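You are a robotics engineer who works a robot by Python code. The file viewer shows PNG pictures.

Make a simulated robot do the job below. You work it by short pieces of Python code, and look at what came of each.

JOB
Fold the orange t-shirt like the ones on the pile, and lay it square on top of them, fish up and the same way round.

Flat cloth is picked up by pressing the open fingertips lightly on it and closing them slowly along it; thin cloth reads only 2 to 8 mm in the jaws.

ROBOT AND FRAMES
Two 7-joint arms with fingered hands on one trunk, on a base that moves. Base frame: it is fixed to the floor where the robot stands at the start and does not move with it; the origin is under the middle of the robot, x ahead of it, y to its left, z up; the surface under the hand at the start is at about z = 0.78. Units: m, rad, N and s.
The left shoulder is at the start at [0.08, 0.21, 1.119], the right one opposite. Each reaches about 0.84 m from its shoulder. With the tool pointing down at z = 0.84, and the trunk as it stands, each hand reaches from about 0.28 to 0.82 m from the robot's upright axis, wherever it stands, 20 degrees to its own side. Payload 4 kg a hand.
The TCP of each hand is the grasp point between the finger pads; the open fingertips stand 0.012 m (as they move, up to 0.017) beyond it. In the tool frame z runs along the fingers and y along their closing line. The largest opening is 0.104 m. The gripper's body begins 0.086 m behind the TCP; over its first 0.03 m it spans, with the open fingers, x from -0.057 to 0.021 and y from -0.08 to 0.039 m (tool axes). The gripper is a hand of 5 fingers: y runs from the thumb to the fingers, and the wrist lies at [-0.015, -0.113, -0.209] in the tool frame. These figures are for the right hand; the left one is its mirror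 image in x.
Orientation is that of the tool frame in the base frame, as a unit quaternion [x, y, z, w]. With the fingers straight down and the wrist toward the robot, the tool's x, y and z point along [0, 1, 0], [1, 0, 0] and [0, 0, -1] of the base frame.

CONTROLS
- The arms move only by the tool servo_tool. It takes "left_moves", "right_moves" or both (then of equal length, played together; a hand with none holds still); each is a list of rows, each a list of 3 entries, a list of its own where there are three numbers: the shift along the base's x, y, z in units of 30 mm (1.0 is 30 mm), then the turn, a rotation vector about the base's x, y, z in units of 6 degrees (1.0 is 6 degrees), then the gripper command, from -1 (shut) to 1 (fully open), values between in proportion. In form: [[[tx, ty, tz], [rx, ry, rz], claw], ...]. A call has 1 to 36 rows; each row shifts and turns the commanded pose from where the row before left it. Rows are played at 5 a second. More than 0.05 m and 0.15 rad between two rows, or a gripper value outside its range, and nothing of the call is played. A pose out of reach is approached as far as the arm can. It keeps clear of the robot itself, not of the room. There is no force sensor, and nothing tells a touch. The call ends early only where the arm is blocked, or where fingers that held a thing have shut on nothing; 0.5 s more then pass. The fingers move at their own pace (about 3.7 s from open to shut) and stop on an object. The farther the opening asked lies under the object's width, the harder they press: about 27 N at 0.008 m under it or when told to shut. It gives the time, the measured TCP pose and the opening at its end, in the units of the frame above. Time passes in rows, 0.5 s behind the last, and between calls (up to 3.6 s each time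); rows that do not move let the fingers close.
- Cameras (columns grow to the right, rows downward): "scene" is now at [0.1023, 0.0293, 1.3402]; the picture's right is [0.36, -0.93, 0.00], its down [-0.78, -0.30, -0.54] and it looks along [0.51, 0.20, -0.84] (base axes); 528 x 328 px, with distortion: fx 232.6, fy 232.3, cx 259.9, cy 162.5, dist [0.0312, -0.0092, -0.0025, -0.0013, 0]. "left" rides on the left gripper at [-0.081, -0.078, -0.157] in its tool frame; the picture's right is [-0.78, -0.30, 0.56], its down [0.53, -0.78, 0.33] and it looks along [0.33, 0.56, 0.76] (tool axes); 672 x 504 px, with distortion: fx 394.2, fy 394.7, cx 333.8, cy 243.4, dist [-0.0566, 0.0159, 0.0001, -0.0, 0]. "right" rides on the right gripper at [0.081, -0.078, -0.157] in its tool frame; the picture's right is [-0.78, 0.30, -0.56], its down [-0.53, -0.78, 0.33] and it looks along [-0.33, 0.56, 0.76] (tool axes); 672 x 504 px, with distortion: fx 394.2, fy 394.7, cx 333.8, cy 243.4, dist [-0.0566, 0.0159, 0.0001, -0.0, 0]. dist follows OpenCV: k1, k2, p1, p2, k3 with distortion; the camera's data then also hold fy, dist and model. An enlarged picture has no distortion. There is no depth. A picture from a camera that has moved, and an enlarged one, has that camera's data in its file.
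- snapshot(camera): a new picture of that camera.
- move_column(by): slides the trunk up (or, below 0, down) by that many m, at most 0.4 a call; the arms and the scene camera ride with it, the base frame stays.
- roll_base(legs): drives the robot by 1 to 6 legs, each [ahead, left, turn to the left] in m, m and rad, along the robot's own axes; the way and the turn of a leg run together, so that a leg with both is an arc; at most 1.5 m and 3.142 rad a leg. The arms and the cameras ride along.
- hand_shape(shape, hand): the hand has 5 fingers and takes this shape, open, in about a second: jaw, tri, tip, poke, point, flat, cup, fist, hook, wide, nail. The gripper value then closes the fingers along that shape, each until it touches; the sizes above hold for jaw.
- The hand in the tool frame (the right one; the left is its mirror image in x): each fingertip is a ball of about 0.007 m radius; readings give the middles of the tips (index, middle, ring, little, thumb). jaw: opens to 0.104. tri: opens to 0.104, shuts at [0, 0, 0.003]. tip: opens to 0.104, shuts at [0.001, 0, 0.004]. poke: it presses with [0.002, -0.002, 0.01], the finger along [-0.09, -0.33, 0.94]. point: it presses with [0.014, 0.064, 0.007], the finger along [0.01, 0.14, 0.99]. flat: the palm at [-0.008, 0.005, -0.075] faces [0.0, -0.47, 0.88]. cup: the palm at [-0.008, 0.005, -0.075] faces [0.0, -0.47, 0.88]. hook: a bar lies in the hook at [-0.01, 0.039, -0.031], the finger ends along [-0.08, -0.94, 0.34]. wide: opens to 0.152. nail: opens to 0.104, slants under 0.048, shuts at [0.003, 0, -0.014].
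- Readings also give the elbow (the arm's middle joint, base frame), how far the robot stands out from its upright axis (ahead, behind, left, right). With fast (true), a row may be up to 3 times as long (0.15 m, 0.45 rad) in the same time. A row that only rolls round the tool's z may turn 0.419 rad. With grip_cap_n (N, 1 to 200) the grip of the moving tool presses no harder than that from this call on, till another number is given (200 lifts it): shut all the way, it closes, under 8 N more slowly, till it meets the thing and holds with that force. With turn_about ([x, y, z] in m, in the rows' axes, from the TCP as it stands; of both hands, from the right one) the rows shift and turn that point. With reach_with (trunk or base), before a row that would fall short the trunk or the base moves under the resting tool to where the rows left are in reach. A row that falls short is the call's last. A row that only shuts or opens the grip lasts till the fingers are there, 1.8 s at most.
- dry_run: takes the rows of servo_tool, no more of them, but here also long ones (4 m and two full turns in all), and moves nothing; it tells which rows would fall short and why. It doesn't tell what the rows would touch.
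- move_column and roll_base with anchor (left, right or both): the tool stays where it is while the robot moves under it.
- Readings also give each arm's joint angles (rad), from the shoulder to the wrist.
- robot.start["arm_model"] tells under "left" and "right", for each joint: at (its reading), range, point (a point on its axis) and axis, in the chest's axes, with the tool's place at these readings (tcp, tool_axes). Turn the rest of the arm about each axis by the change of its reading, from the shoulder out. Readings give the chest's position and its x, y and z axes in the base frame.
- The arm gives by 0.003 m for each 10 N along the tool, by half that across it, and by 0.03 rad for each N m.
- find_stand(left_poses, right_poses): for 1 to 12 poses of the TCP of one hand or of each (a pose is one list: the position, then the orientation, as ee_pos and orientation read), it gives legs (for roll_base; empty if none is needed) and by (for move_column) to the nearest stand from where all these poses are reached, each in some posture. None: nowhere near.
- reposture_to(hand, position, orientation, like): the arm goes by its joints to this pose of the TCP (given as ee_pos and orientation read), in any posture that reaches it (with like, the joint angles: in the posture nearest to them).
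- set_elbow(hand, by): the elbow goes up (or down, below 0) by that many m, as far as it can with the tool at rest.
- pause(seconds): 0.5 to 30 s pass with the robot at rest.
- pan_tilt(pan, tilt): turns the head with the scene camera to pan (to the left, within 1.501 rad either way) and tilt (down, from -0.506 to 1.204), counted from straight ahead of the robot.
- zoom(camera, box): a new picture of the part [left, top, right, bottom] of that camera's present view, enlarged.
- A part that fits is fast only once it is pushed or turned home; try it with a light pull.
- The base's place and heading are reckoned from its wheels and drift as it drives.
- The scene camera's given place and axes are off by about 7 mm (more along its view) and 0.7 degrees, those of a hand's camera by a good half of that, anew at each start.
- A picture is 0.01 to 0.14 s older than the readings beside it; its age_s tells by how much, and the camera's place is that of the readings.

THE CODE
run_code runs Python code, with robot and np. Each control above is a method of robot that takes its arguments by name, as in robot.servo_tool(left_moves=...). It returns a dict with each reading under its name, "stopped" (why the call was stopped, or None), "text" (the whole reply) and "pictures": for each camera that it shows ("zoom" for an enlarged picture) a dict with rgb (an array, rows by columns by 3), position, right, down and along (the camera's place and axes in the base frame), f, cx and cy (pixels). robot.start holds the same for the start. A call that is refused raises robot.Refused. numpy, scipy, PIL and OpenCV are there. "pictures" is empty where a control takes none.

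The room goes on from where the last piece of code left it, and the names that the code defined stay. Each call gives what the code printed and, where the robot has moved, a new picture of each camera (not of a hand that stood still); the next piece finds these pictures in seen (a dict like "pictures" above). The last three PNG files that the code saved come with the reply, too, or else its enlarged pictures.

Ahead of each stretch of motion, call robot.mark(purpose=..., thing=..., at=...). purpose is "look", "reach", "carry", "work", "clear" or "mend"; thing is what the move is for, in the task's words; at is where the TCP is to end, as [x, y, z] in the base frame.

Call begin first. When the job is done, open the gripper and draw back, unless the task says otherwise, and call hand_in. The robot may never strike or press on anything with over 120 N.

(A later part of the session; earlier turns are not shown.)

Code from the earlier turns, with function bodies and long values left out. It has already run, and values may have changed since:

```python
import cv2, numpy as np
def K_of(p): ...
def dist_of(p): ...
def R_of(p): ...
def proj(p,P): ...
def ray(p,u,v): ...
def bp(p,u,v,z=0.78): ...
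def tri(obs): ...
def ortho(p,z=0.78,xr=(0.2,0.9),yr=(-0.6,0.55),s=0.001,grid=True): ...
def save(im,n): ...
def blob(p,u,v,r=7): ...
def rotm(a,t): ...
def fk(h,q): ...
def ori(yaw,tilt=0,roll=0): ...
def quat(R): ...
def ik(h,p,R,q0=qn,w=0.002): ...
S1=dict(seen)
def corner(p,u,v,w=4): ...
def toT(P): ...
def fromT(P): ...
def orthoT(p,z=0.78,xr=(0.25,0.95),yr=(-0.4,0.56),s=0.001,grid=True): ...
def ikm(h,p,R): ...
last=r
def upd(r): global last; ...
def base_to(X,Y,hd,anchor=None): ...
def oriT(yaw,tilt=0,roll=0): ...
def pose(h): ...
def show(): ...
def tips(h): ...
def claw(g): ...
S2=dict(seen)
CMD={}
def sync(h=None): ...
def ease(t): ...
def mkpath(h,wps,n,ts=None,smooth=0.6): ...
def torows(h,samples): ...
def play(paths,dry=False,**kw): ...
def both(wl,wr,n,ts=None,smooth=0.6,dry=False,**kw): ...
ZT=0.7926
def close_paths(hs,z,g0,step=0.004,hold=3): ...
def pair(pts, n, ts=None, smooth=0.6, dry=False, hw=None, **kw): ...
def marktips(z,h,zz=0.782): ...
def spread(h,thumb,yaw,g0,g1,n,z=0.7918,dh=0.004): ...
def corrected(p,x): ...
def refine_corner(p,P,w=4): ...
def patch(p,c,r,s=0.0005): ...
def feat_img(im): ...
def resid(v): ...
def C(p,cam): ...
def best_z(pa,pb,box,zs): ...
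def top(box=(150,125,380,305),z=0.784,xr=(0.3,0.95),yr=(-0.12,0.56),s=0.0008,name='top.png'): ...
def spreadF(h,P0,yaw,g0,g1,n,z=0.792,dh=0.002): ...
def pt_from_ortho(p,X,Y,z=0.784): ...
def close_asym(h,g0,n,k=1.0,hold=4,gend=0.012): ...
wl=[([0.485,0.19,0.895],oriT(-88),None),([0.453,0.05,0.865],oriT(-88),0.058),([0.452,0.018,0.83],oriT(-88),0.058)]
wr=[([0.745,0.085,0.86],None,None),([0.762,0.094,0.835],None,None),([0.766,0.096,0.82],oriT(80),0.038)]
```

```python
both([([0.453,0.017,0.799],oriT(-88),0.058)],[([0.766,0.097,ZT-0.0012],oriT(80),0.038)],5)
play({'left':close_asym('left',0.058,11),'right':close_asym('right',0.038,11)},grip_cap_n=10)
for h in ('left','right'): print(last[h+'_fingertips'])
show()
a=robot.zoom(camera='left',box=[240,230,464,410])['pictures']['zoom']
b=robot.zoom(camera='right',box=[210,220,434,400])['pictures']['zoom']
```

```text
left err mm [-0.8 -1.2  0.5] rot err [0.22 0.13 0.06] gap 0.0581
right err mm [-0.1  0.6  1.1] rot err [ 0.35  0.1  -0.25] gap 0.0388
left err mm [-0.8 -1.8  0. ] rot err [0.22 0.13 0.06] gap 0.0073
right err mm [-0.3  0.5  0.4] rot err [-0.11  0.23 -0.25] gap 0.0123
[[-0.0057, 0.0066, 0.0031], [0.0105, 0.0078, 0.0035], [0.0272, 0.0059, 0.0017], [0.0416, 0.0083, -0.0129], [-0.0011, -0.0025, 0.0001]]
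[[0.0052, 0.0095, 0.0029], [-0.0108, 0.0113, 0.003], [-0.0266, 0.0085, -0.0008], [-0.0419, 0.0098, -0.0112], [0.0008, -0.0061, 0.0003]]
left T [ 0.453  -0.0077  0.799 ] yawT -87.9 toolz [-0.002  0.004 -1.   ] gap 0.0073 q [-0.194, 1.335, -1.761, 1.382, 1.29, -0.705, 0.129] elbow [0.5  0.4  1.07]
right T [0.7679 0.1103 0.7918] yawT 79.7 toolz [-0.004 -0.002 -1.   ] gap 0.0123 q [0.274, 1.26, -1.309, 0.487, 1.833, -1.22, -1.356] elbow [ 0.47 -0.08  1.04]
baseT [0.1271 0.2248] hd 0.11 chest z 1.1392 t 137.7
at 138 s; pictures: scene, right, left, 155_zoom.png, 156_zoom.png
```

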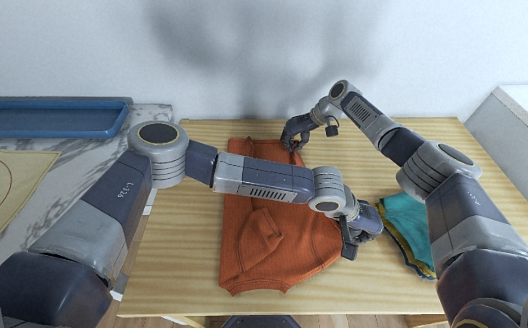

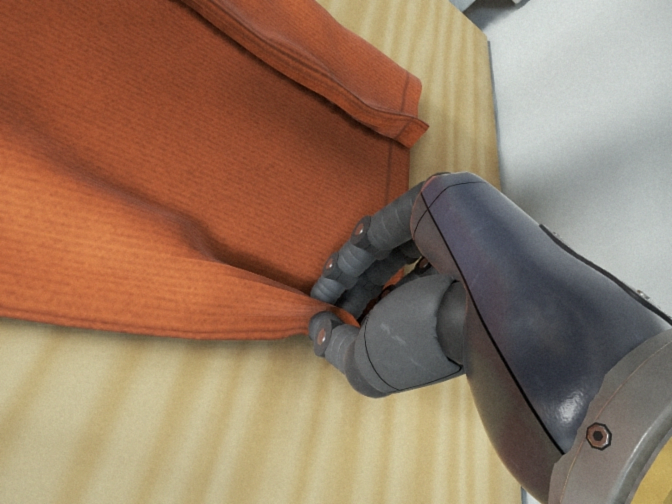

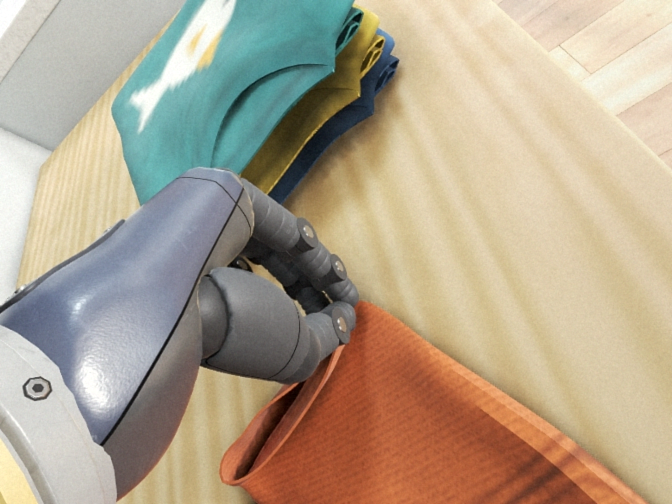

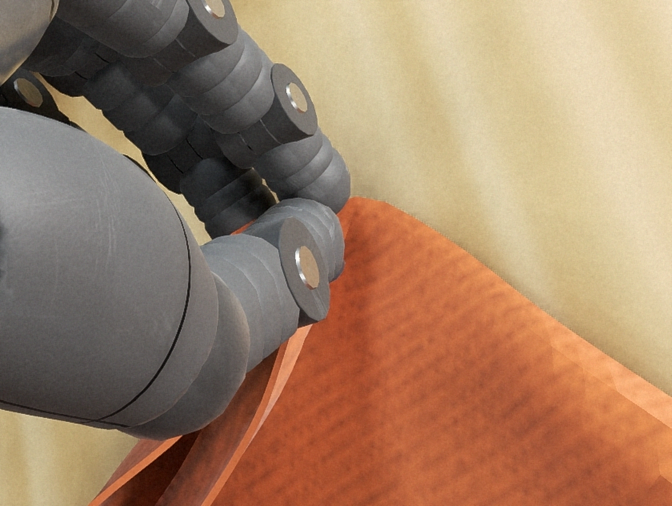

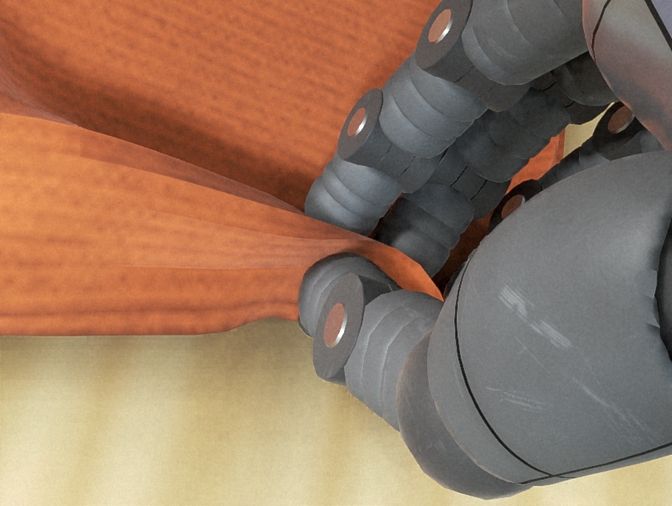

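```python
robot.mark(purpose='work',thing='orange t-shirt, fold the right side in',at=fromT([0.44,0.275,0.82]).tolist())
wr=[([0.767,0.121,0.826],oriT(80),None),([0.765,0.16,0.85],oriT(81),None),([0.763,0.192,0.83],oriT(82),None),([0.762,0.208,0.804],oriT(82),None)]
wl=[([0.451,0.032,0.868],oriT(-88,4),None),([0.447,0.133,0.918],oriT(-87,10),None),([0.442,0.228,0.88],oriT(-87,16),None),([0.44,0.275,0.821],oriT(-86,20),None)]
both(wl,wr,20,ts=[0.24,0.5,0.76,1]); show()
p=top(box=(150,120,380,310))
```

```text
left err mm [-0.6 -0.7  0.2] rot err [ 0.17  0.28 -0.19] gap 0.001
right err mm [-0.9 -0.1 -0.2] rot err [-0.12 -0.11 -0.29] gap 0.0119
left T [0.4394 0.2743 0.8212] yawT -86.1 toolz [ 0.018 -0.339 -0.941] gap 0.001 q [1.239, 1.129, -2.012, 2.021, 1.792, -0.674, -1.031] elbow [0.28 0.7  1.02]
right T [0.7611 0.2079 0.8038] yawT 81.7 toolz [ 0.002 -0.002 -1.   ] gap 0.0119 q [0.11, 1.286, -1.339, 0.504, 1.836, -1.143, -1.218] elbow [ 0.49 -0.04  1.05]
baseT [0.1271 0.2248] hd 0.11 chest z 1.1387 t 143.4
at 143 s; pictures: scene, right, left, top.png
```

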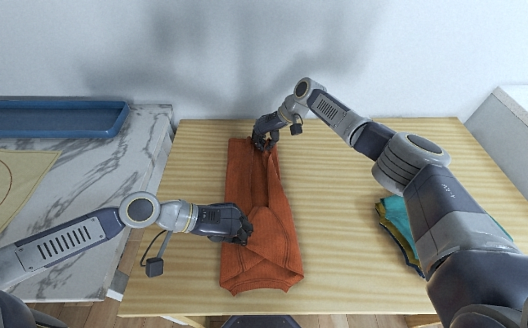

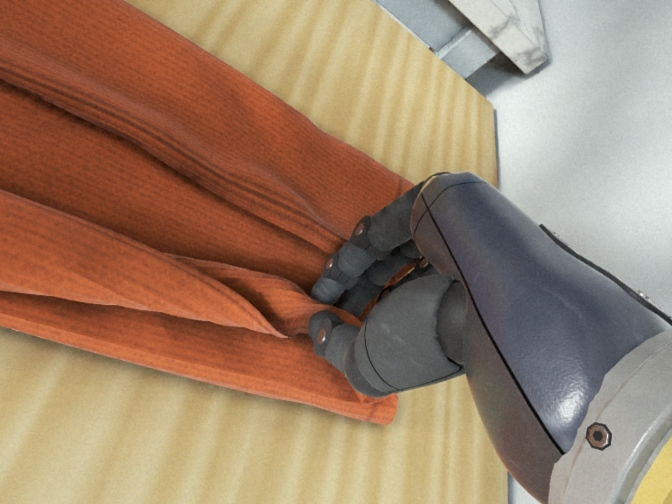

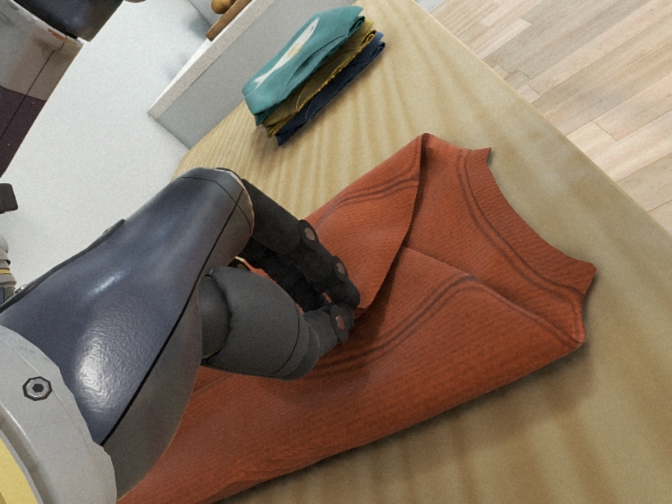

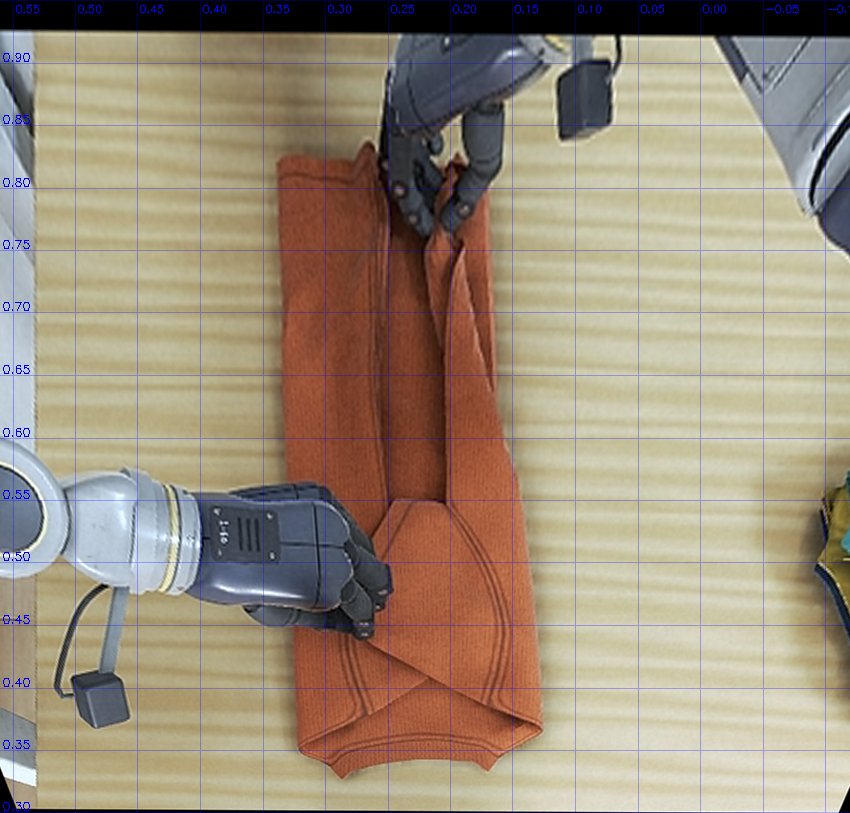

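```python
a=robot.zoom(camera='right',box=[0,150,400,450])['pictures']['zoom']
b=robot.zoom(camera='scene',box=[215,130,325,230])['pictures']['zoom']
c=robot.zoom(camera='left',box=[220,200,460,380])['pictures']['zoom']
```

```text
at 143 s; pictures: 161_zoom.png, 162_zoom.png, 163_zoom.png
```

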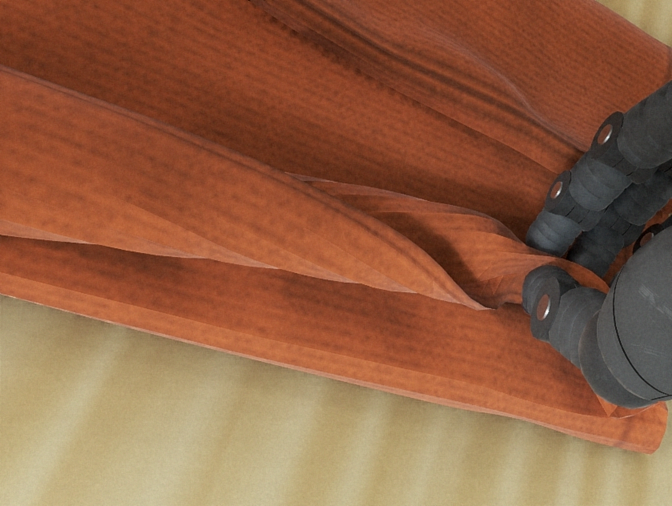

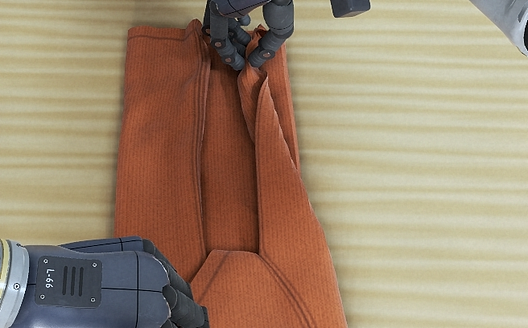

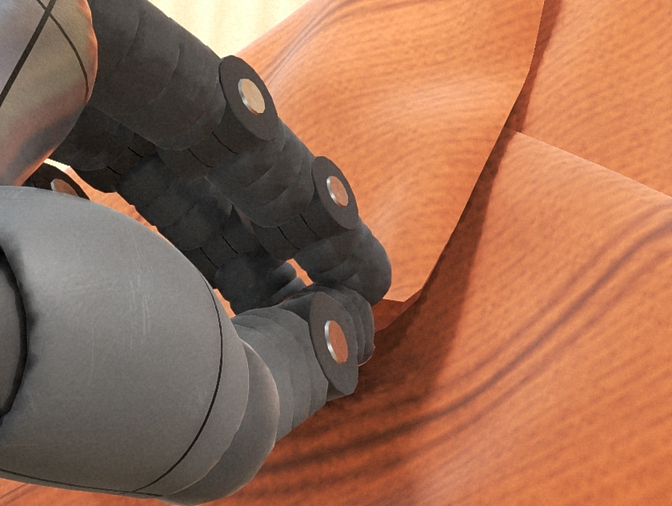

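```python
both([([0.439,0.286,0.815],None,None)],[([0.762,0.208,0.804],None,None)],3)
robot.mark(purpose='clear',thing='orange t-shirt, right side',at=fromT([0.765,0.228,0.81]).tolist())
both([([0.438,0.31,0.819],oriT(-86,12),0.05)],[([0.764,0.225,0.809],oriT(82,12),0.042)],10,smooth=0)
a=robot.zoom(camera='right',box=[0,150,460,495])['pictures']['zoom']
p=top(box=(190,120,350,305),xr=(0.3,0.9),yr=(0.05,0.45),s=0.0007)
```

```text
left err mm [-0.4 -1.   0.1] rot err [ 0.17  0.28 -0.19] gap 0.001
right err mm [-0.8 -0.3 -0.8] rot err [-0.12 -0.11 -0.29] gap 0.0119
left err mm [ 0.  -0.7  0.3] rot err [0.16 0.26 0.2 ] gap 0.0486
right err mm [-0.9  0.1 -0.8] rot err [ 0.05  0.26 -0.24] gap 0.0406
at 147 s; pictures: scene, right, left, top.png
```

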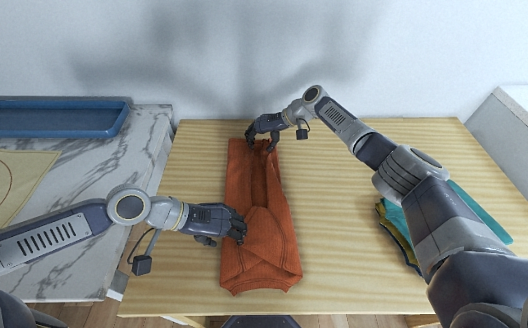

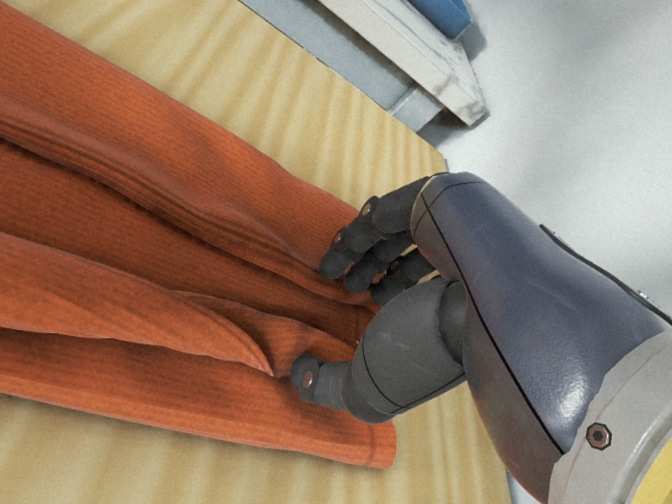

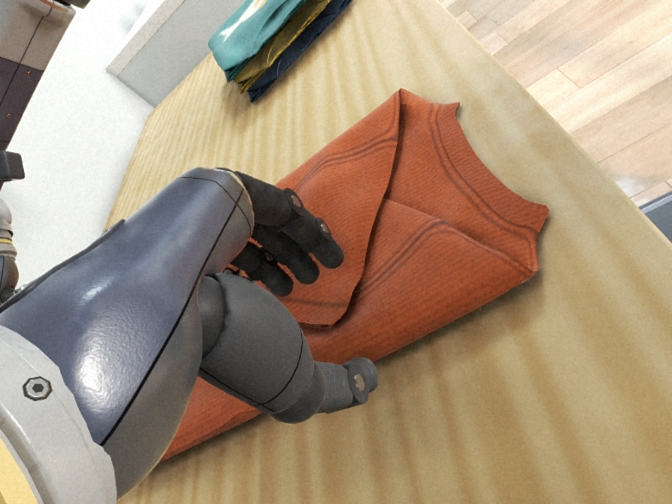

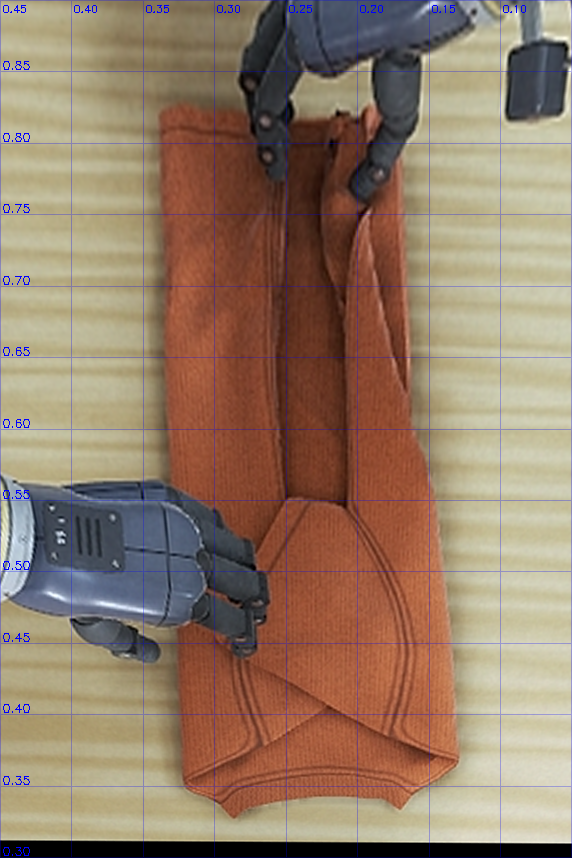

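```python
robot.mark(purpose='work',thing='orange t-shirt, smooth the right flap',at=fromT([0.742,0.212,0.794]).tolist())
sr=spread('right',(0.735,0.173),84,0.013,0.066,13,z=0.7945,dh=0.006)
P0=toT(sr[0][0])
dr=mkpath('right',[([0.762,0.219,0.83],None,0.034),(P0+[0.004,0.003,0.032],sr[0][1],0.013),(P0,sr[0][1],0.013)],11,ts=[0.25,0.68,1],smooth=0.3)
dl=mkpath('left',[([0.438,0.315,0.87],oriT(-90,0),0.036)],11)
play({'right':dr+sr,'left':dl+[dl[-1]]*len(sr)})
print(np.round(tips('right'),4))
a=robot.zoom(camera='right',box=[0,150,460,495])['pictures']['zoom']; save(a['rgb'],'a.png')
p=top(box=(190,120,350,305),xr=(0.3,0.9),yr=(0.05,0.45),s=0.0007)
```

```text
right err mm [-1.4  1.   2.5] rot err [-0.32  0.11 -0.1 ] gap 0.07
left err mm [-0.1 -1.3  0.6] rot err [0.21 0.36 0.23] gap 0.036
[[0.7366 0.2543 0.7963]
 [0.7531 0.2523 0.7952]
 [0.7688 0.2483 0.7994]
 [0.7837 0.2473 0.8118]
 [0.7327 0.1701 0.7915]]
at 153 s; pictures: scene, right, left, a.png, top.png
```

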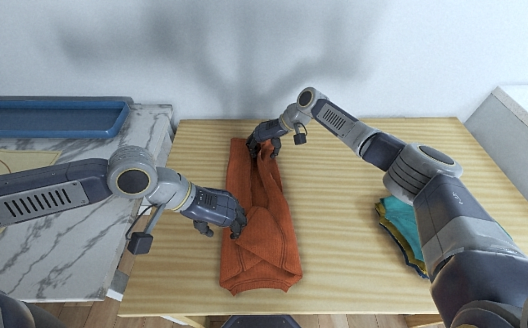

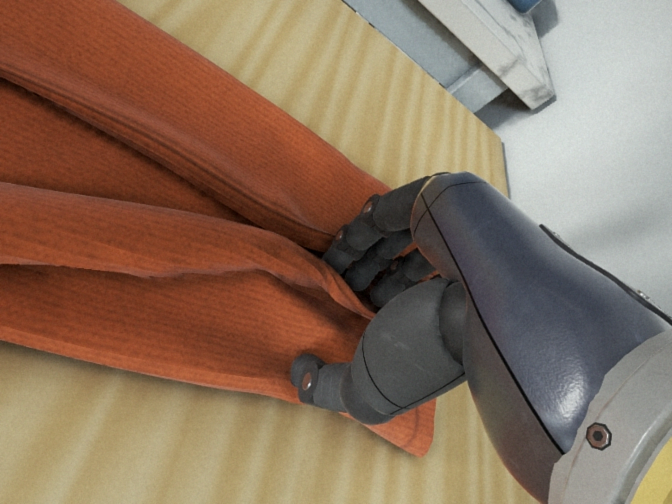

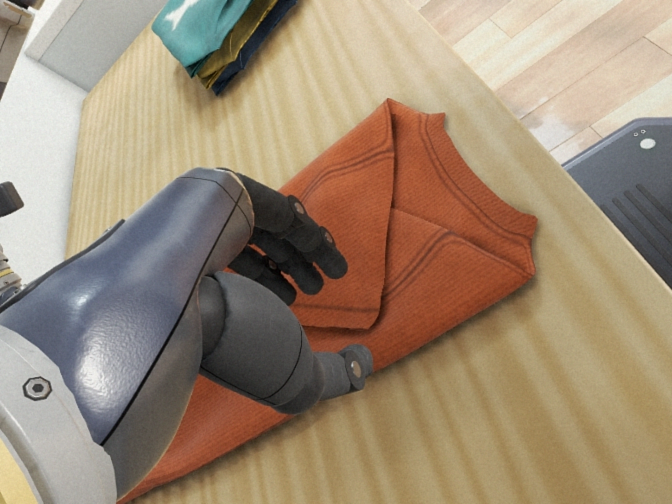

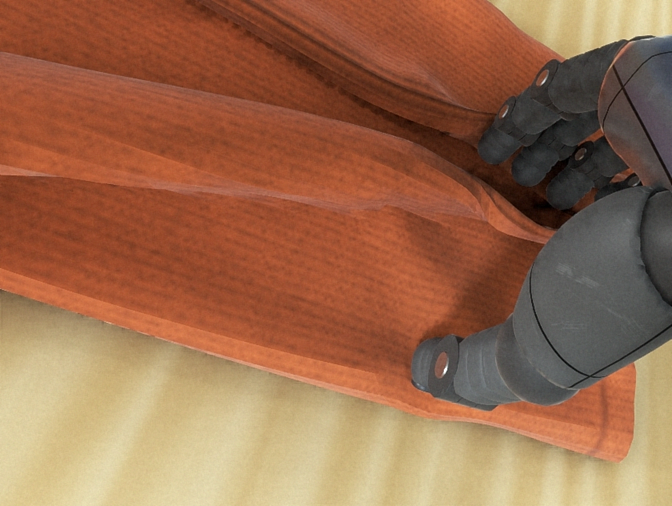

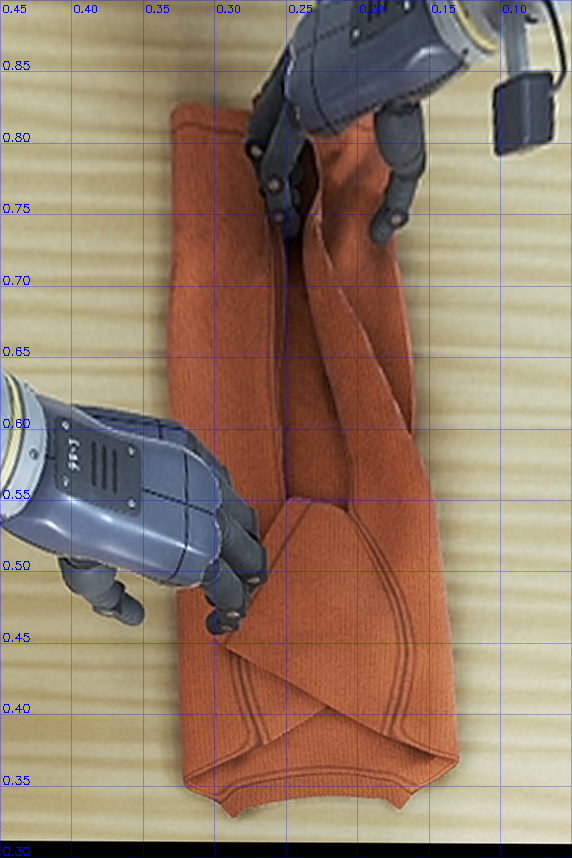

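```python
robot.mark(purpose='work',thing='orange t-shirt, smooth the right flap',at=fromT([0.648,0.2,0.795]).tolist())
sr=spread('right',(0.642,0.167),90,0.013,0.05,10,z=0.7958,dh=0.007)
P0=toT(sr[0][0]); Pc=toT(CMD['right'][0])
dr=mkpath('right',[(Pc+[-0.003,0,0.032],None,0.06),(P0+[0.01,0.003,0.036],sr[0][1],0.013),(P0,sr[0][1],0.013)],13,ts=[0.2,0.72,1],smooth=0.3)
play({'right':dr+sr})
print(np.round(tips('right'),4))
a=robot.zoom(camera='right',box=[0,100,600,500])['pictures']['zoom']; save(a['rgb'],'a.png')
p=top(box=(190,120,350,305),xr=(0.3,0.9),yr=(0.05,0.45),s=0.0007)
```

```text
right err mm [-1.5  0.4  1.8] rot err [-0.32  0.1  -0.12] gap 0.0528
[[0.6344 0.2325 0.7971]
 [0.6511 0.233  0.7969]
 [0.6687 0.2313 0.8008]
 [0.6841 0.2331 0.8128]
 [0.6398 0.1624 0.7906]]
at 159 s; pictures: scene, right, a.png, top.png
```

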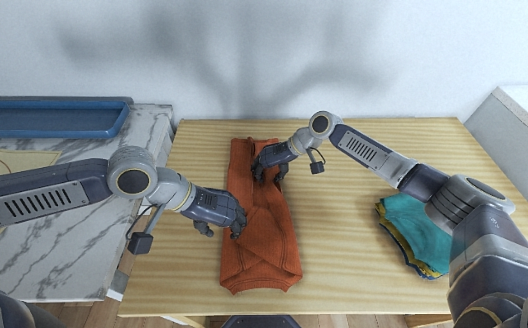

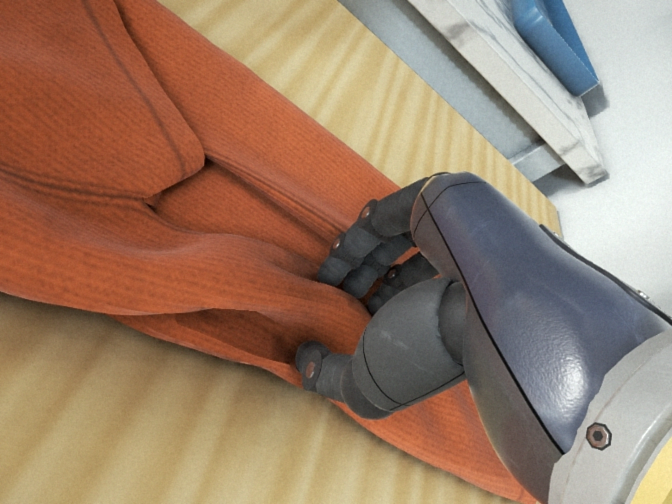

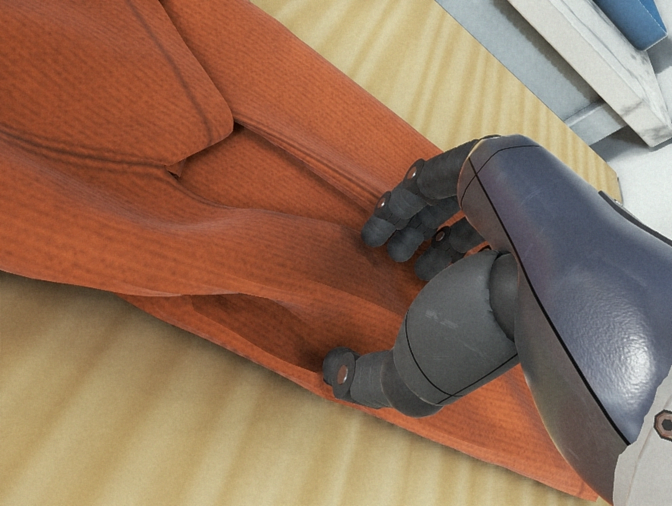

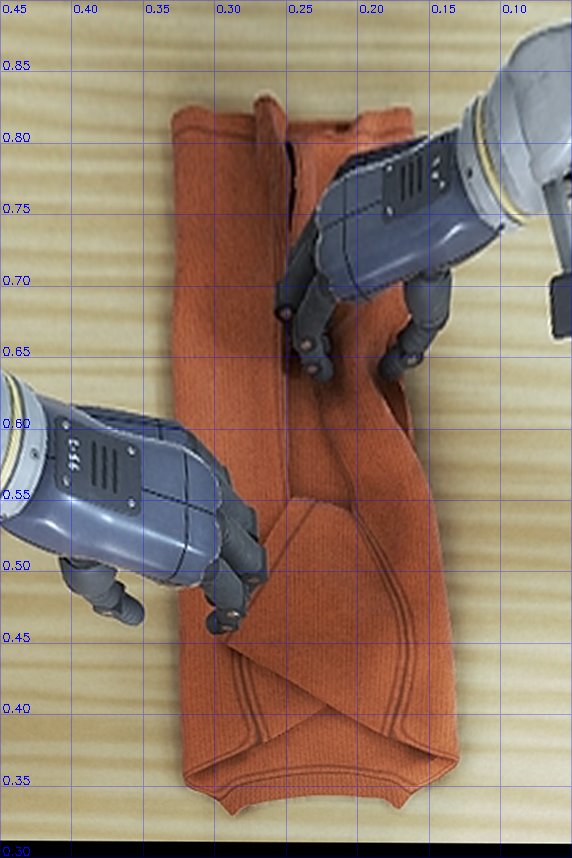

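```python
def relik(h,PT,yaw,base,col,q0,tilt=0):
    bx,by,hd=base; d=rotm([0,0,1],-np.radians(hd))@np.array([PT[0]-bx,PT[1]-by,0]); d[2]=PT[2]-1.119-col
    q,e=ik(h,d,ori(yaw-hd,tilt),np.array(q0)); pts=fk(h,q)[2]
    return q,e,pts
AX=np.radians(107.5); ax=np.array([np.cos(AX),np.sin(AX),0]); lat=np.array([np.sin(AX),-np.cos(AX),0])  # ax: toward collar, lat: toward far side
C0=np.array([0.440,-0.103,0])
for col in (0.15,0.22):
  for b1,b2 in (((0.02,0.20,0),(-0.02,-0.15,15)),((0.02,0.22,-15),(0.0,-0.22,20))):
    print('col',col,b1,b2)
    for h,sg,y0,P0 in (('left',-1,-178,(0.365,0.298)),('right',1,10,(0.375,0.153))):
        q=np.array([1.0,1.1,-1.8,1.6,1.6,-1.1,-1.8]) if h=='left' else np.array([1.1,0.8,-1.8,1.9,0.3,-1.1,0.9])
        seq=[((*P0,0.792),y0,b1),((P0[0]+0.08,P0[1],1.05),y0,b1),((P0[0]+0.1,P0[1],1.29),y0+10,b1)]
        for s_,z in ((0,1.29),(0.12,1.16),(0.24,1.035),(0.05,0.87)):
            P=C0-ax*s_+lat*sg*0.0725; seq.append(((P[0],P[1],z),y0+105,b2))
        for PT,yaw,b in seq:
            q,e,pts=relik(h,PT,yaw,b,col,q); print(' ',h,np.round(PT,2),yaw,np.round(q,2),round(e,3),'elb',np.round(pts[3],2),'wr',np.round(pts[5],2))
```

```text
col 0.15 (0.02, 0.2, 0) (-0.02, -0.15, 15)
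  left [0.36 0.3  0.79] -178 [ 0.37  1.04 -1.86  1.15  1.69 -1.53 -2.29] 0.0 elb [ 0.31  0.32 -0.15] wr [ 0.46  0.09 -0.27]
  left [0.44 0.3  1.05] -178 [ 0.33  1.54 -1.57  1.18  2.07 -1.96 -2.16] 0.0 elb [ 0.35  0.32 -0.01] wr [ 0.54  0.09 -0.01]
  left [0.46 0.3  1.29] -168 [ 0.43  2.11 -1.6   1.07  2.64 -1.96 -2.01] 0.048 elb [0.3  0.33 0.16] wr [0.52 0.13 0.22]
  left [ 0.37 -0.12  1.29] -73 [ 0.35  2.11 -1.31  1.43  2.29 -1.25 -0.31] 0.0 elb [0.31 0.32 0.15] wr [0.4  0.04 0.23]
  left [ 0.41 -0.24  1.16] -73 [-0.04  1.9  -1.63  1.34  2.02 -0.96 -0.19] 0.0 elb [0.36 0.22 0.1 ] wr [ 0.4  -0.08  0.1 ]
  left [ 0.44 -0.35  1.03] -73 [-0.47  1.61 -1.77  0.88  1.91 -0.81 -0.28] 0.0 elb [0.35 0.09 0.02] wr [ 0.41 -0.2  -0.02]
  left [ 0.39 -0.17  0.87] -73 [ 0.07  1.41 -2.09  1.4   1.69 -0.4  -0.3 ] 0.0 elb [ 0.37  0.25 -0.04] wr [ 0.4  -0.01 -0.19]
  right [0.38 0.15 0.79] 10 [ 1.03  0.57 -2.24  1.8  -0.17 -1.16  1.22] 0.0 elb [ 0.15 -0.37 -0.25] wr [ 0.25 -0.08 -0.27]
  right [0.46 0.15 1.05] 10 [ 0.5   1.16 -1.35  2.04  0.67 -1.69  1.11] 0.0 elb [ 0.31 -0.36 -0.12] wr [ 0.33 -0.08 -0.01]
  right [0.48 0.15 1.29] 20 [ 0.33  1.71 -0.78  1.66  1.21 -1.95  0.79] 0.0 elb [ 0.36 -0.32  0.03] wr [ 0.35 -0.1   0.23]
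  right [ 0.51 -0.08  1.29] 115 [ 0.23  1.73 -0.75  0.79  1.72 -1.96 -0.94] 0.0 elb [ 0.37 -0.29  0.03] wr [ 0.56 -0.18  0.23]
  right [ 0.55 -0.2   1.16] 115 [ 0.53  1.42 -0.8   0.99  1.65 -1.95 -1.2 ] 0.0 elb [ 0.32 -0.37 -0.06] wr [ 0.57 -0.3   0.1 ]
  right [ 0.58 -0.31  1.03] 115 [ 0.7   1.27 -0.9   0.79  1.53 -1.9  -1.66] 0.0 elb [ 0.28 -0.41 -0.1 ] wr [ 0.57 -0.42 -0.02]
  right [ 0.52 -0.13  0.87] 115 [ 0.44  0.92 -1.02  0.89  1.39 -1.46 -1.51] 0.0 elb [ 0.28 -0.33 -0.19] wr [ 0.57 -0.23 -0.19]
col 0.15 (0.02, 0.22, -15) (0.0, -0.22, 20)
  left [0.36 0.3  0.79] -178 [ 0.75  1.04 -1.98  1.37  1.66 -1.44 -2.17] 0.0 elb [ 0.26  0.4  -0.14] wr [ 0.43  0.18 -0.27]
  left [0.44 0.3  1.05] -178 [ 0.71  1.53 -1.57  1.44  2.11 -1.89 -2.02] 0.0 elb [ 0.29  0.42 -0.01] wr [ 0.5   0.2  -0.01]
  left [0.46 0.3  1.29] -168 [ 0.8   2.11 -1.47  1.25  2.68 -1.96 -1.89] 0.036 elb [0.24 0.41 0.15] wr [0.49 0.24 0.22]
  left [ 0.37 -0.12  1.29] -73 [ 0.49  2.11 -1.28  1.47  2.4  -1.29 -0.47] 0.0 elb [0.3  0.35 0.15] wr [0.4  0.08 0.23]
  left [ 0.41 -0.24  1.16] -73 [ 0.09  1.94 -1.62  1.47  2.13 -0.94 -0.32] 0.0 elb [0.35 0.25 0.11] wr [ 0.4  -0.04  0.1 ]
  left [ 0.44 -0.35  1.03] -73 [-0.33  1.67 -1.83  1.12  1.95 -0.76 -0.3 ] 0.0 elb [0.37 0.13 0.03] wr [ 0.39 -0.16 -0.02]
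  left [ 0.39 -0.17  0.87] -73 [ 0.2   1.4  -2.1   1.48  1.81 -0.43 -0.55] 0.0 elb [ 0.37  0.28 -0.04] wr [ 0.4   0.03 -0.19]
  right [0.38 0.15 0.79] 10 [ 0.72  0.49 -1.96  1.68 -0.07 -1.07  0.97] 0.0 elb [ 0.18 -0.32 -0.26] wr [ 0.26 -0.03 -0.27]
  right [0.46 0.15 1.05] 10 [ 0.21  1.13 -1.25  1.85  0.65 -1.61  0.92] 0.0 elb [ 0.34 -0.29 -0.13] wr [ 0.34 -0.01 -0.01]
  right [0.48 0.15 1.29] 20 [ 0.04  1.68 -0.79  1.47  1.12 -1.87  0.61] 0.0 elb [ 0.38 -0.24  0.02] wr [ 0.37 -0.02  0.23]
  right [ 0.51 -0.08  1.29] 115 [ 0.15  1.68 -0.61  0.86  1.54 -1.96 -0.81] 0.0 elb [ 0.37 -0.27  0.02] wr [ 0.55 -0.16  0.23]
  right [ 0.55 -0.2   1.16] 115 [ 0.48  1.32 -0.67  1.15  1.53 -1.96 -1.02] 0.0 elb [ 0.33 -0.36 -0.09] wr [ 0.55 -0.28  0.1 ]
  right [ 0.58 -0.31  1.03] 115 [ 0.73  1.12 -0.76  1.06  1.41 -1.93 -1.44] 0.0 elb [ 0.26 -0.4  -0.14] wr [ 0.54 -0.4  -0.02]
  right [ 0.52 -0.13  0.87] 115 [ 0.4   0.83 -0.9   1.    1.24 -1.45 -1.38] 0.0 elb [ 0.27 -0.31 -0.21] wr [ 0.55 -0.21 -0.19]
col 0.22 (0.02, 0.2, 0) (-0.02, -0.15, 15)
  left [0.36 0.3  0.79] -178 [ 0.27  0.91 -1.86  0.89  1.65 -1.44 -2.43] 0.0 elb [ 0.31  0.29 -0.18] wr [ 0.46  0.09 -0.34]
  left [0.44 0.3  1.05] -178 [ 0.32  1.39 -1.61  1.14  1.93 -1.88 -2.22] 0.0 elb [ 0.35  0.32 -0.05] wr [ 0.54  0.09 -0.08]
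  left [0.46 0.3  1.29] -168 [ 0.31  2.11 -1.91  1.02  2.71 -1.96 -2.18] 0.013 elb [0.31 0.3  0.16] wr [0.55 0.11 0.16]
  left [ 0.37 -0.12  1.29] -73 [ 0.39  2.11 -1.51  1.58  2.34 -1.01 -0.38] 0.0 elb [0.31 0.32 0.16] wr [0.4  0.04 0.16]
  left [ 0.41 -0.24  1.16] -73 [-0.07  1.88 -1.84  1.39  2.07 -0.74 -0.23] 0.0 elb [0.36 0.21 0.1 ] wr [ 0.4  -0.08  0.03]
  left [ 0.44 -0.35  1.03] -73 [-0.51  1.53 -1.92  0.82  2.01 -0.66 -0.36] 0.0 elb [ 0.35  0.08 -0.01] wr [ 0.41 -0.2  -0.09]
  left [ 0.39 -0.17  0.87] -73 [-0.01  1.28 -2.2   1.23  1.86 -0.27 -0.51] 0.0 elb [ 0.37  0.22 -0.07] wr [ 0.4  -0.01 -0.26]
  right [0.38 0.15 0.79] 10 [ 1.04  0.5  -2.29  1.56 -0.27 -0.97  1.32] 0.0 elb [ 0.14 -0.35 -0.26] wr [ 0.25 -0.08 -0.34]
  right [0.46 0.15 1.05] 10 [ 0.58  1.   -1.55  2.    0.46 -1.54  1.1 ] 0.0 elb [ 0.28 -0.37 -0.16] wr [ 0.33 -0.08 -0.08]
  right [0.48 0.15 1.29] 20 [ 0.39  1.54 -0.9   1.81  1.13 -1.85  0.84] 0.0 elb [ 0.35 -0.34 -0.02] wr [ 0.35 -0.1   0.16]
  right [ 0.51 -0.08  1.29] 115 [ 0.23  1.5  -0.65  0.97  1.54 -1.95 -0.95] 0.0 elb [ 0.37 -0.29 -0.04] wr [ 0.56 -0.18  0.16]
  right [ 0.55 -0.2   1.16] 115 [ 0.51  1.22 -0.72  1.05  1.46 -1.93 -1.28] 0.0 elb [ 0.31 -0.36 -0.12] wr [ 0.57 -0.3   0.03]
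  right [ 0.58 -0.31  1.03] 115 [ 0.66  1.13 -0.81  0.73  1.35 -1.85 -1.78] 0.0 elb [ 0.28 -0.39 -0.14] wr [ 0.57 -0.42 -0.09]
  right [ 0.52 -0.13  0.87] 115 [ 0.33  0.84 -0.88  0.67  1.28 -1.39 -1.7 ] 0.0 elb [ 0.28 -0.3  -0.21] wr [ 0.57 -0.23 -0.26]
col 0.22 (0.02, 0.22, -15) (0.0, -0.22, 20)
  left [0.36 0.3  0.79] -178 [ 0.67  0.9  -2.    1.13  1.61 -1.37 -2.31] 0.0 elb [ 0.25  0.37 -0.18] wr [ 0.43  0.18 -0.34]
  left [0.44 0.3  1.05] -178 [ 0.7   1.4  -1.66  1.4   1.96 -1.8  -2.1 ] 0.0 elb [ 0.29  0.41 -0.05] wr [ 0.5   0.2  -0.08]
  left [0.46 0.3  1.29] -168 [ 0.69  2.11 -1.73  1.22  2.69 -1.96 -2.05] 0.0 elb [0.26 0.39 0.16] wr [0.52 0.23 0.16]
  left [ 0.37 -0.12  1.29] -73 [ 0.53  2.11 -1.48  1.62  2.45 -1.06 -0.57] 0.0 elb [0.29 0.35 0.15] wr [0.4  0.08 0.16]
  left [ 0.41 -0.24  1.16] -73 [ 0.06  1.91 -1.84  1.52  2.17 -0.72 -0.38] 0.0 elb [0.36 0.24 0.11] wr [ 0.4  -0.04  0.03]
  left [ 0.44 -0.35  1.03] -73 [-0.38  1.59 -2.    1.07  2.06 -0.59 -0.39] 0.0 elb [0.36 0.11 0.02] wr [ 0.39 -0.16 -0.09]
  left [ 0.39 -0.17  0.87] -73 [ 0.13  1.26 -2.19  1.3   1.94 -0.33 -0.76] 0.0 elb [ 0.36  0.26 -0.08] wr [ 0.4   0.03 -0.26]
  right [0.38 0.15 0.79] 10 [ 0.74  0.4  -1.99  1.44 -0.18 -0.87  1.01] 0.0 elb [ 0.16 -0.31 -0.27] wr [ 0.26 -0.03 -0.34]
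  right [0.46 0.15 1.05] 10 [ 0.28  0.96 -1.39  1.81  0.48 -1.46  0.91] 0.0 elb [ 0.31 -0.3  -0.17] wr [ 0.34 -0.01 -0.08]
  right [0.48 0.15 1.29] 20 [ 0.1   1.51 -0.89  1.62  1.04 -1.78  0.65] 0.0 elb [ 0.37 -0.26 -0.03] wr [ 0.37 -0.02  0.16]
  right [ 0.51 -0.08  1.29] 115 [ 0.18  1.47 -0.61  1.03  1.46 -1.91 -0.82] 0.0 elb [ 0.37 -0.28 -0.05] wr [ 0.55 -0.16  0.16]
  right [ 0.55 -0.2   1.16] 115 [ 0.49  1.14 -0.66  1.2   1.4  -1.91 -1.11] 0.0 elb [ 0.31 -0.35 -0.14] wr [ 0.55 -0.28  0.03]
  right [ 0.58 -0.31  1.03] 115 [ 0.72  0.99 -0.75  1.01  1.29 -1.86 -1.57] 0.0 elb [ 0.25 -0.38 -0.18] wr [ 0.54 -0.4  -0.09]
  right [ 0.52 -0.13  0.87] 115 [ 0.32  0.76 -0.83  0.8   1.2  -1.34 -1.55] 0.0 elb [ 0.26 -0.29 -0.23] wr [ 0.55 -0.21 -0.26]
at 159 s; pictures: none, as the robot has not moved
```

```python
robot.mark(purpose='reach',thing='orange t-shirt, shoulders of the folded strip',at=fromT([0.37,0.226,0.792]).tolist())
upd(robot.move_column(by=0.20))
base_to(0.02,0.22,-15); sync(); show()
```

```text
left T [0.3422 0.2262 1.0703] yawT -104.6 toolz [-0.004  0.006 -1.   ] gap 0.036 q [1.033, 1.51, -1.801, 2.136, 1.744, -0.85, -0.597] elbow [0.35 0.63 1.32]
right T [0.5086 0.0638 0.9956] yawT 75.1 toolz [ 0.026  0.102 -0.994] gap 0.05 q [0.517, 1.117, -1.461, 1.19, 1.765, -1.077, -1.096] elbow [ 0.22 -0.21  1.21]
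baseT [0.018  0.2222] hd -14.73 chest z 1.339 t 164.1
at 164 s; pictures: scene, right, left
```

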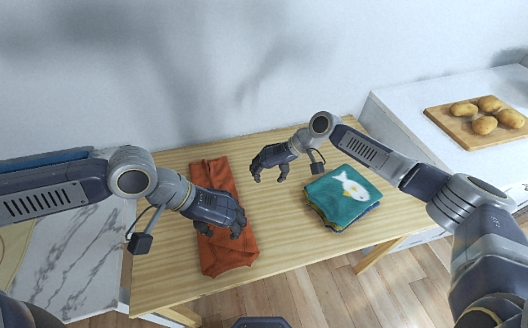

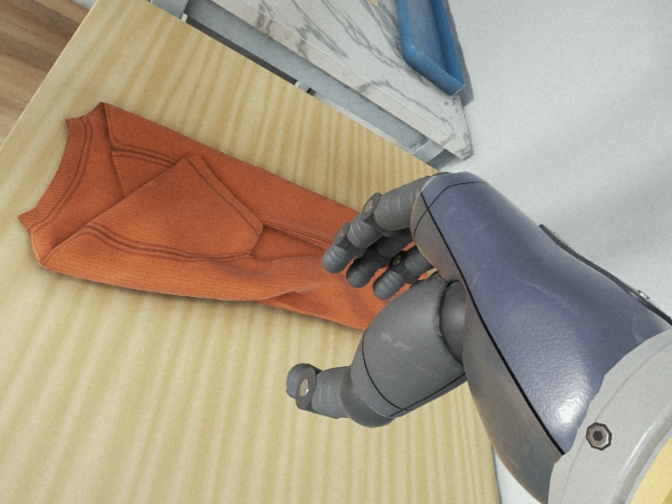

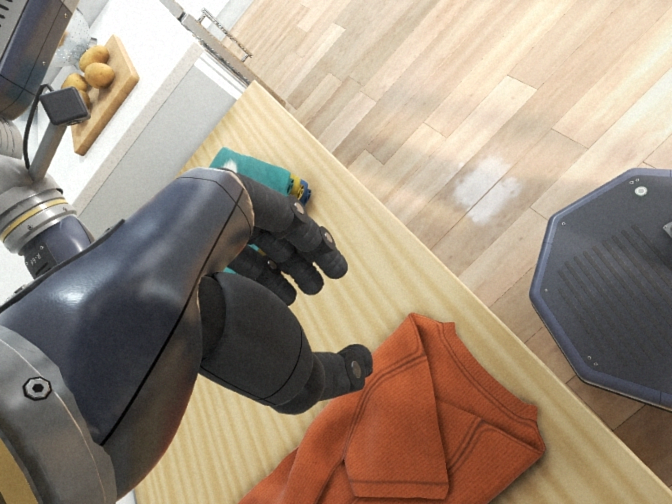

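```python
S14=dict(seen); L=C(S14['left'],'left'); Rr=C(S14['right'],'right')
Pw=bp(L,487,190,0); print('patch',toT(Pw), 'in scene',proj(S14['scene'],Pw), 'in S2',proj(S2['scene'],Pw),'in S1',proj(S1['scene'],Pw))
a=robot.zoom(camera='left',box=[400,120,580,255])['pictures']['zoom']; save(a['rgb'],'a.png')
save(np.hstack([orthoT(L,0.786,(0.3,0.6),(0.08,0.38),0.0005),orthoT(Rr,0.786,(0.3,0.6),(0.08,0.38),0.0005)]),'b.png')
pp=C(robot.zoom(camera='scene',box=[290,150,410,240])['pictures']['zoom'],'scene'); save(orthoT(pp,0.836,(0.33,0.66),(-0.40,-0.03),0.0005),'c.png')
```

```text
patch [ 0.04627435 -0.34329418  0.        ] in scene [[361.27484702 342.08600446]] in S2 [[375.01298104 354.29286084]] in S1 [[333.77747652 377.20458465]]
at 164 s; pictures: a.png, b.png, c.png
```

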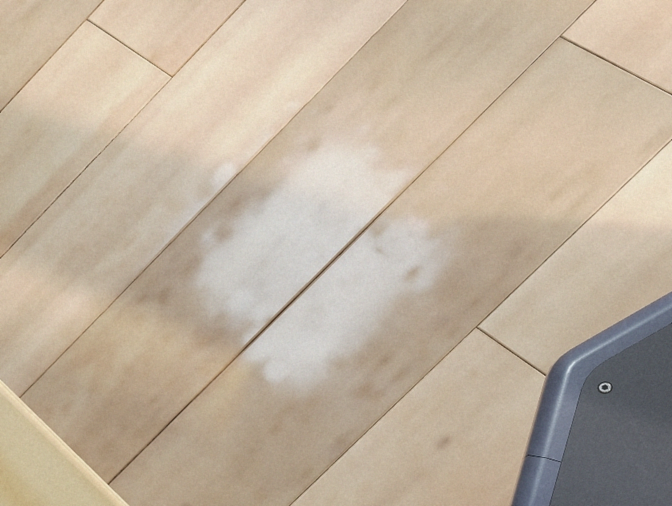

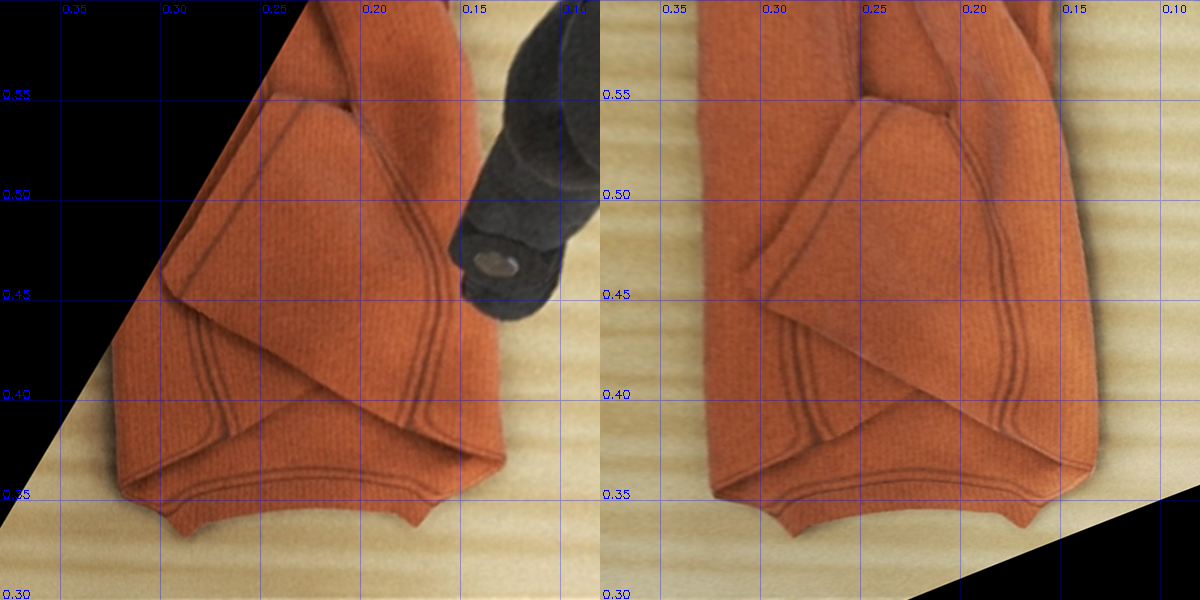

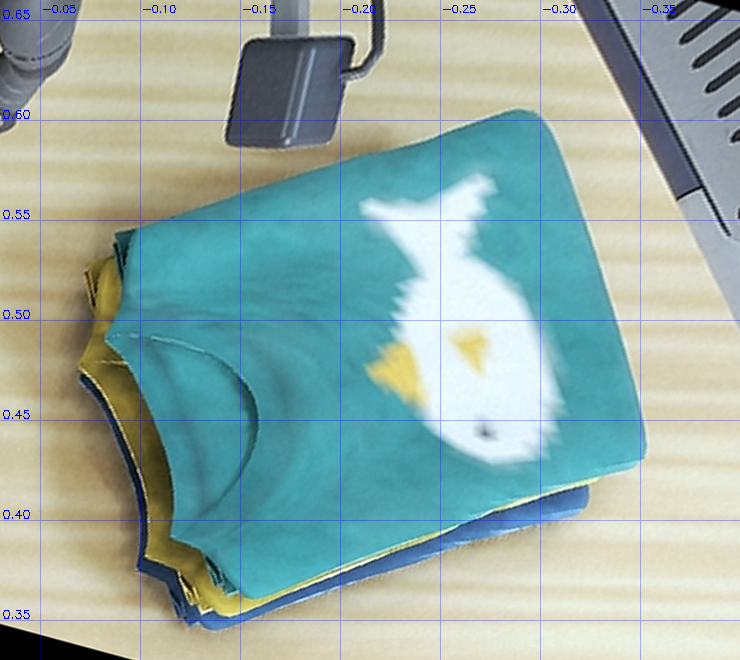

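```python
wl=[([0.358,0.29,0.95],oriT(-148),0.04),([0.368,0.30,0.825],oriT(-177),0.04)]
wr=[([0.42,0.11,0.91],oriT(38,3),0.04),([0.378,0.152,0.825],oriT(10,2),0.04)]
both(wl,wr,16,ts=[0.55,1],dry=True)
```

```text
max step 0.021 rot 0.112
every row is in reach
left fingertips at the last pose, as now bent (base frame): [[0.374, 0.265, 0.821], [0.373, 0.248, 0.821], [0.371, 0.231, 0.825], [0.368, 0.217, 0.837], [0.425, 0.256, 0.822]]
right fingertips at the last pose, as now bent (base frame): [[0.425, 0.118, 0.822], [0.426, 0.101, 0.822], [0.428, 0.084, 0.825], [0.43, 0.069, 0.838], [0.36, 0.108, 0.821]]
at 164 s; pictures: scene
```

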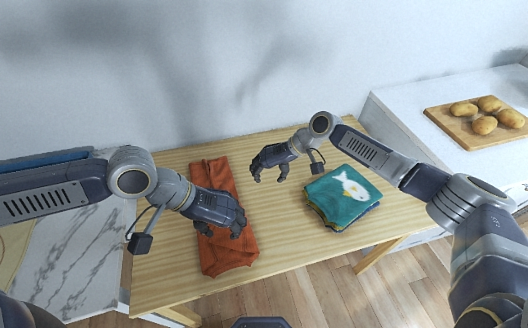

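```python
both(wl,wr,16,ts=[0.55,1]); show()
for h in ('left','right'):
    z=C(robot.zoom(camera=h,box=[150,160,530,460])['pictures']['zoom'],h); save(marktips(z,h,0.787),h+'.png')
```

```text
left err mm [ 0.6  0.5 -0.4] rot err [-0.01  0.16  0.22] gap 0.0385
right err mm [ 1.1 -0.2 -0.4] rot err [ 0.09  0.07 -0.05] gap 0.0403
left T [0.3686 0.3005 0.8246] yawT 183.2 toolz [-0.003 -0.    -1.   ] gap 0.0385 q [0.672, 1.045, -2.082, 1.243, 1.754, -1.318, -2.244] elbow [0.38 0.53 1.2 ]
right T [0.3791 0.1518 0.8246] yawT 9.9 toolz [ 0.033  0.008 -0.999] gap 0.0403 q [1.058, 0.267, -2.089, 1.564, -0.229, -0.89, 0.775] elbow [ 0.05 -0.09  1.05]
baseT [0.0181 0.2222] hd -14.73 chest z 1.3388 t 168.5
at 169 s; pictures: scene, right, left, left.png, right.png
```

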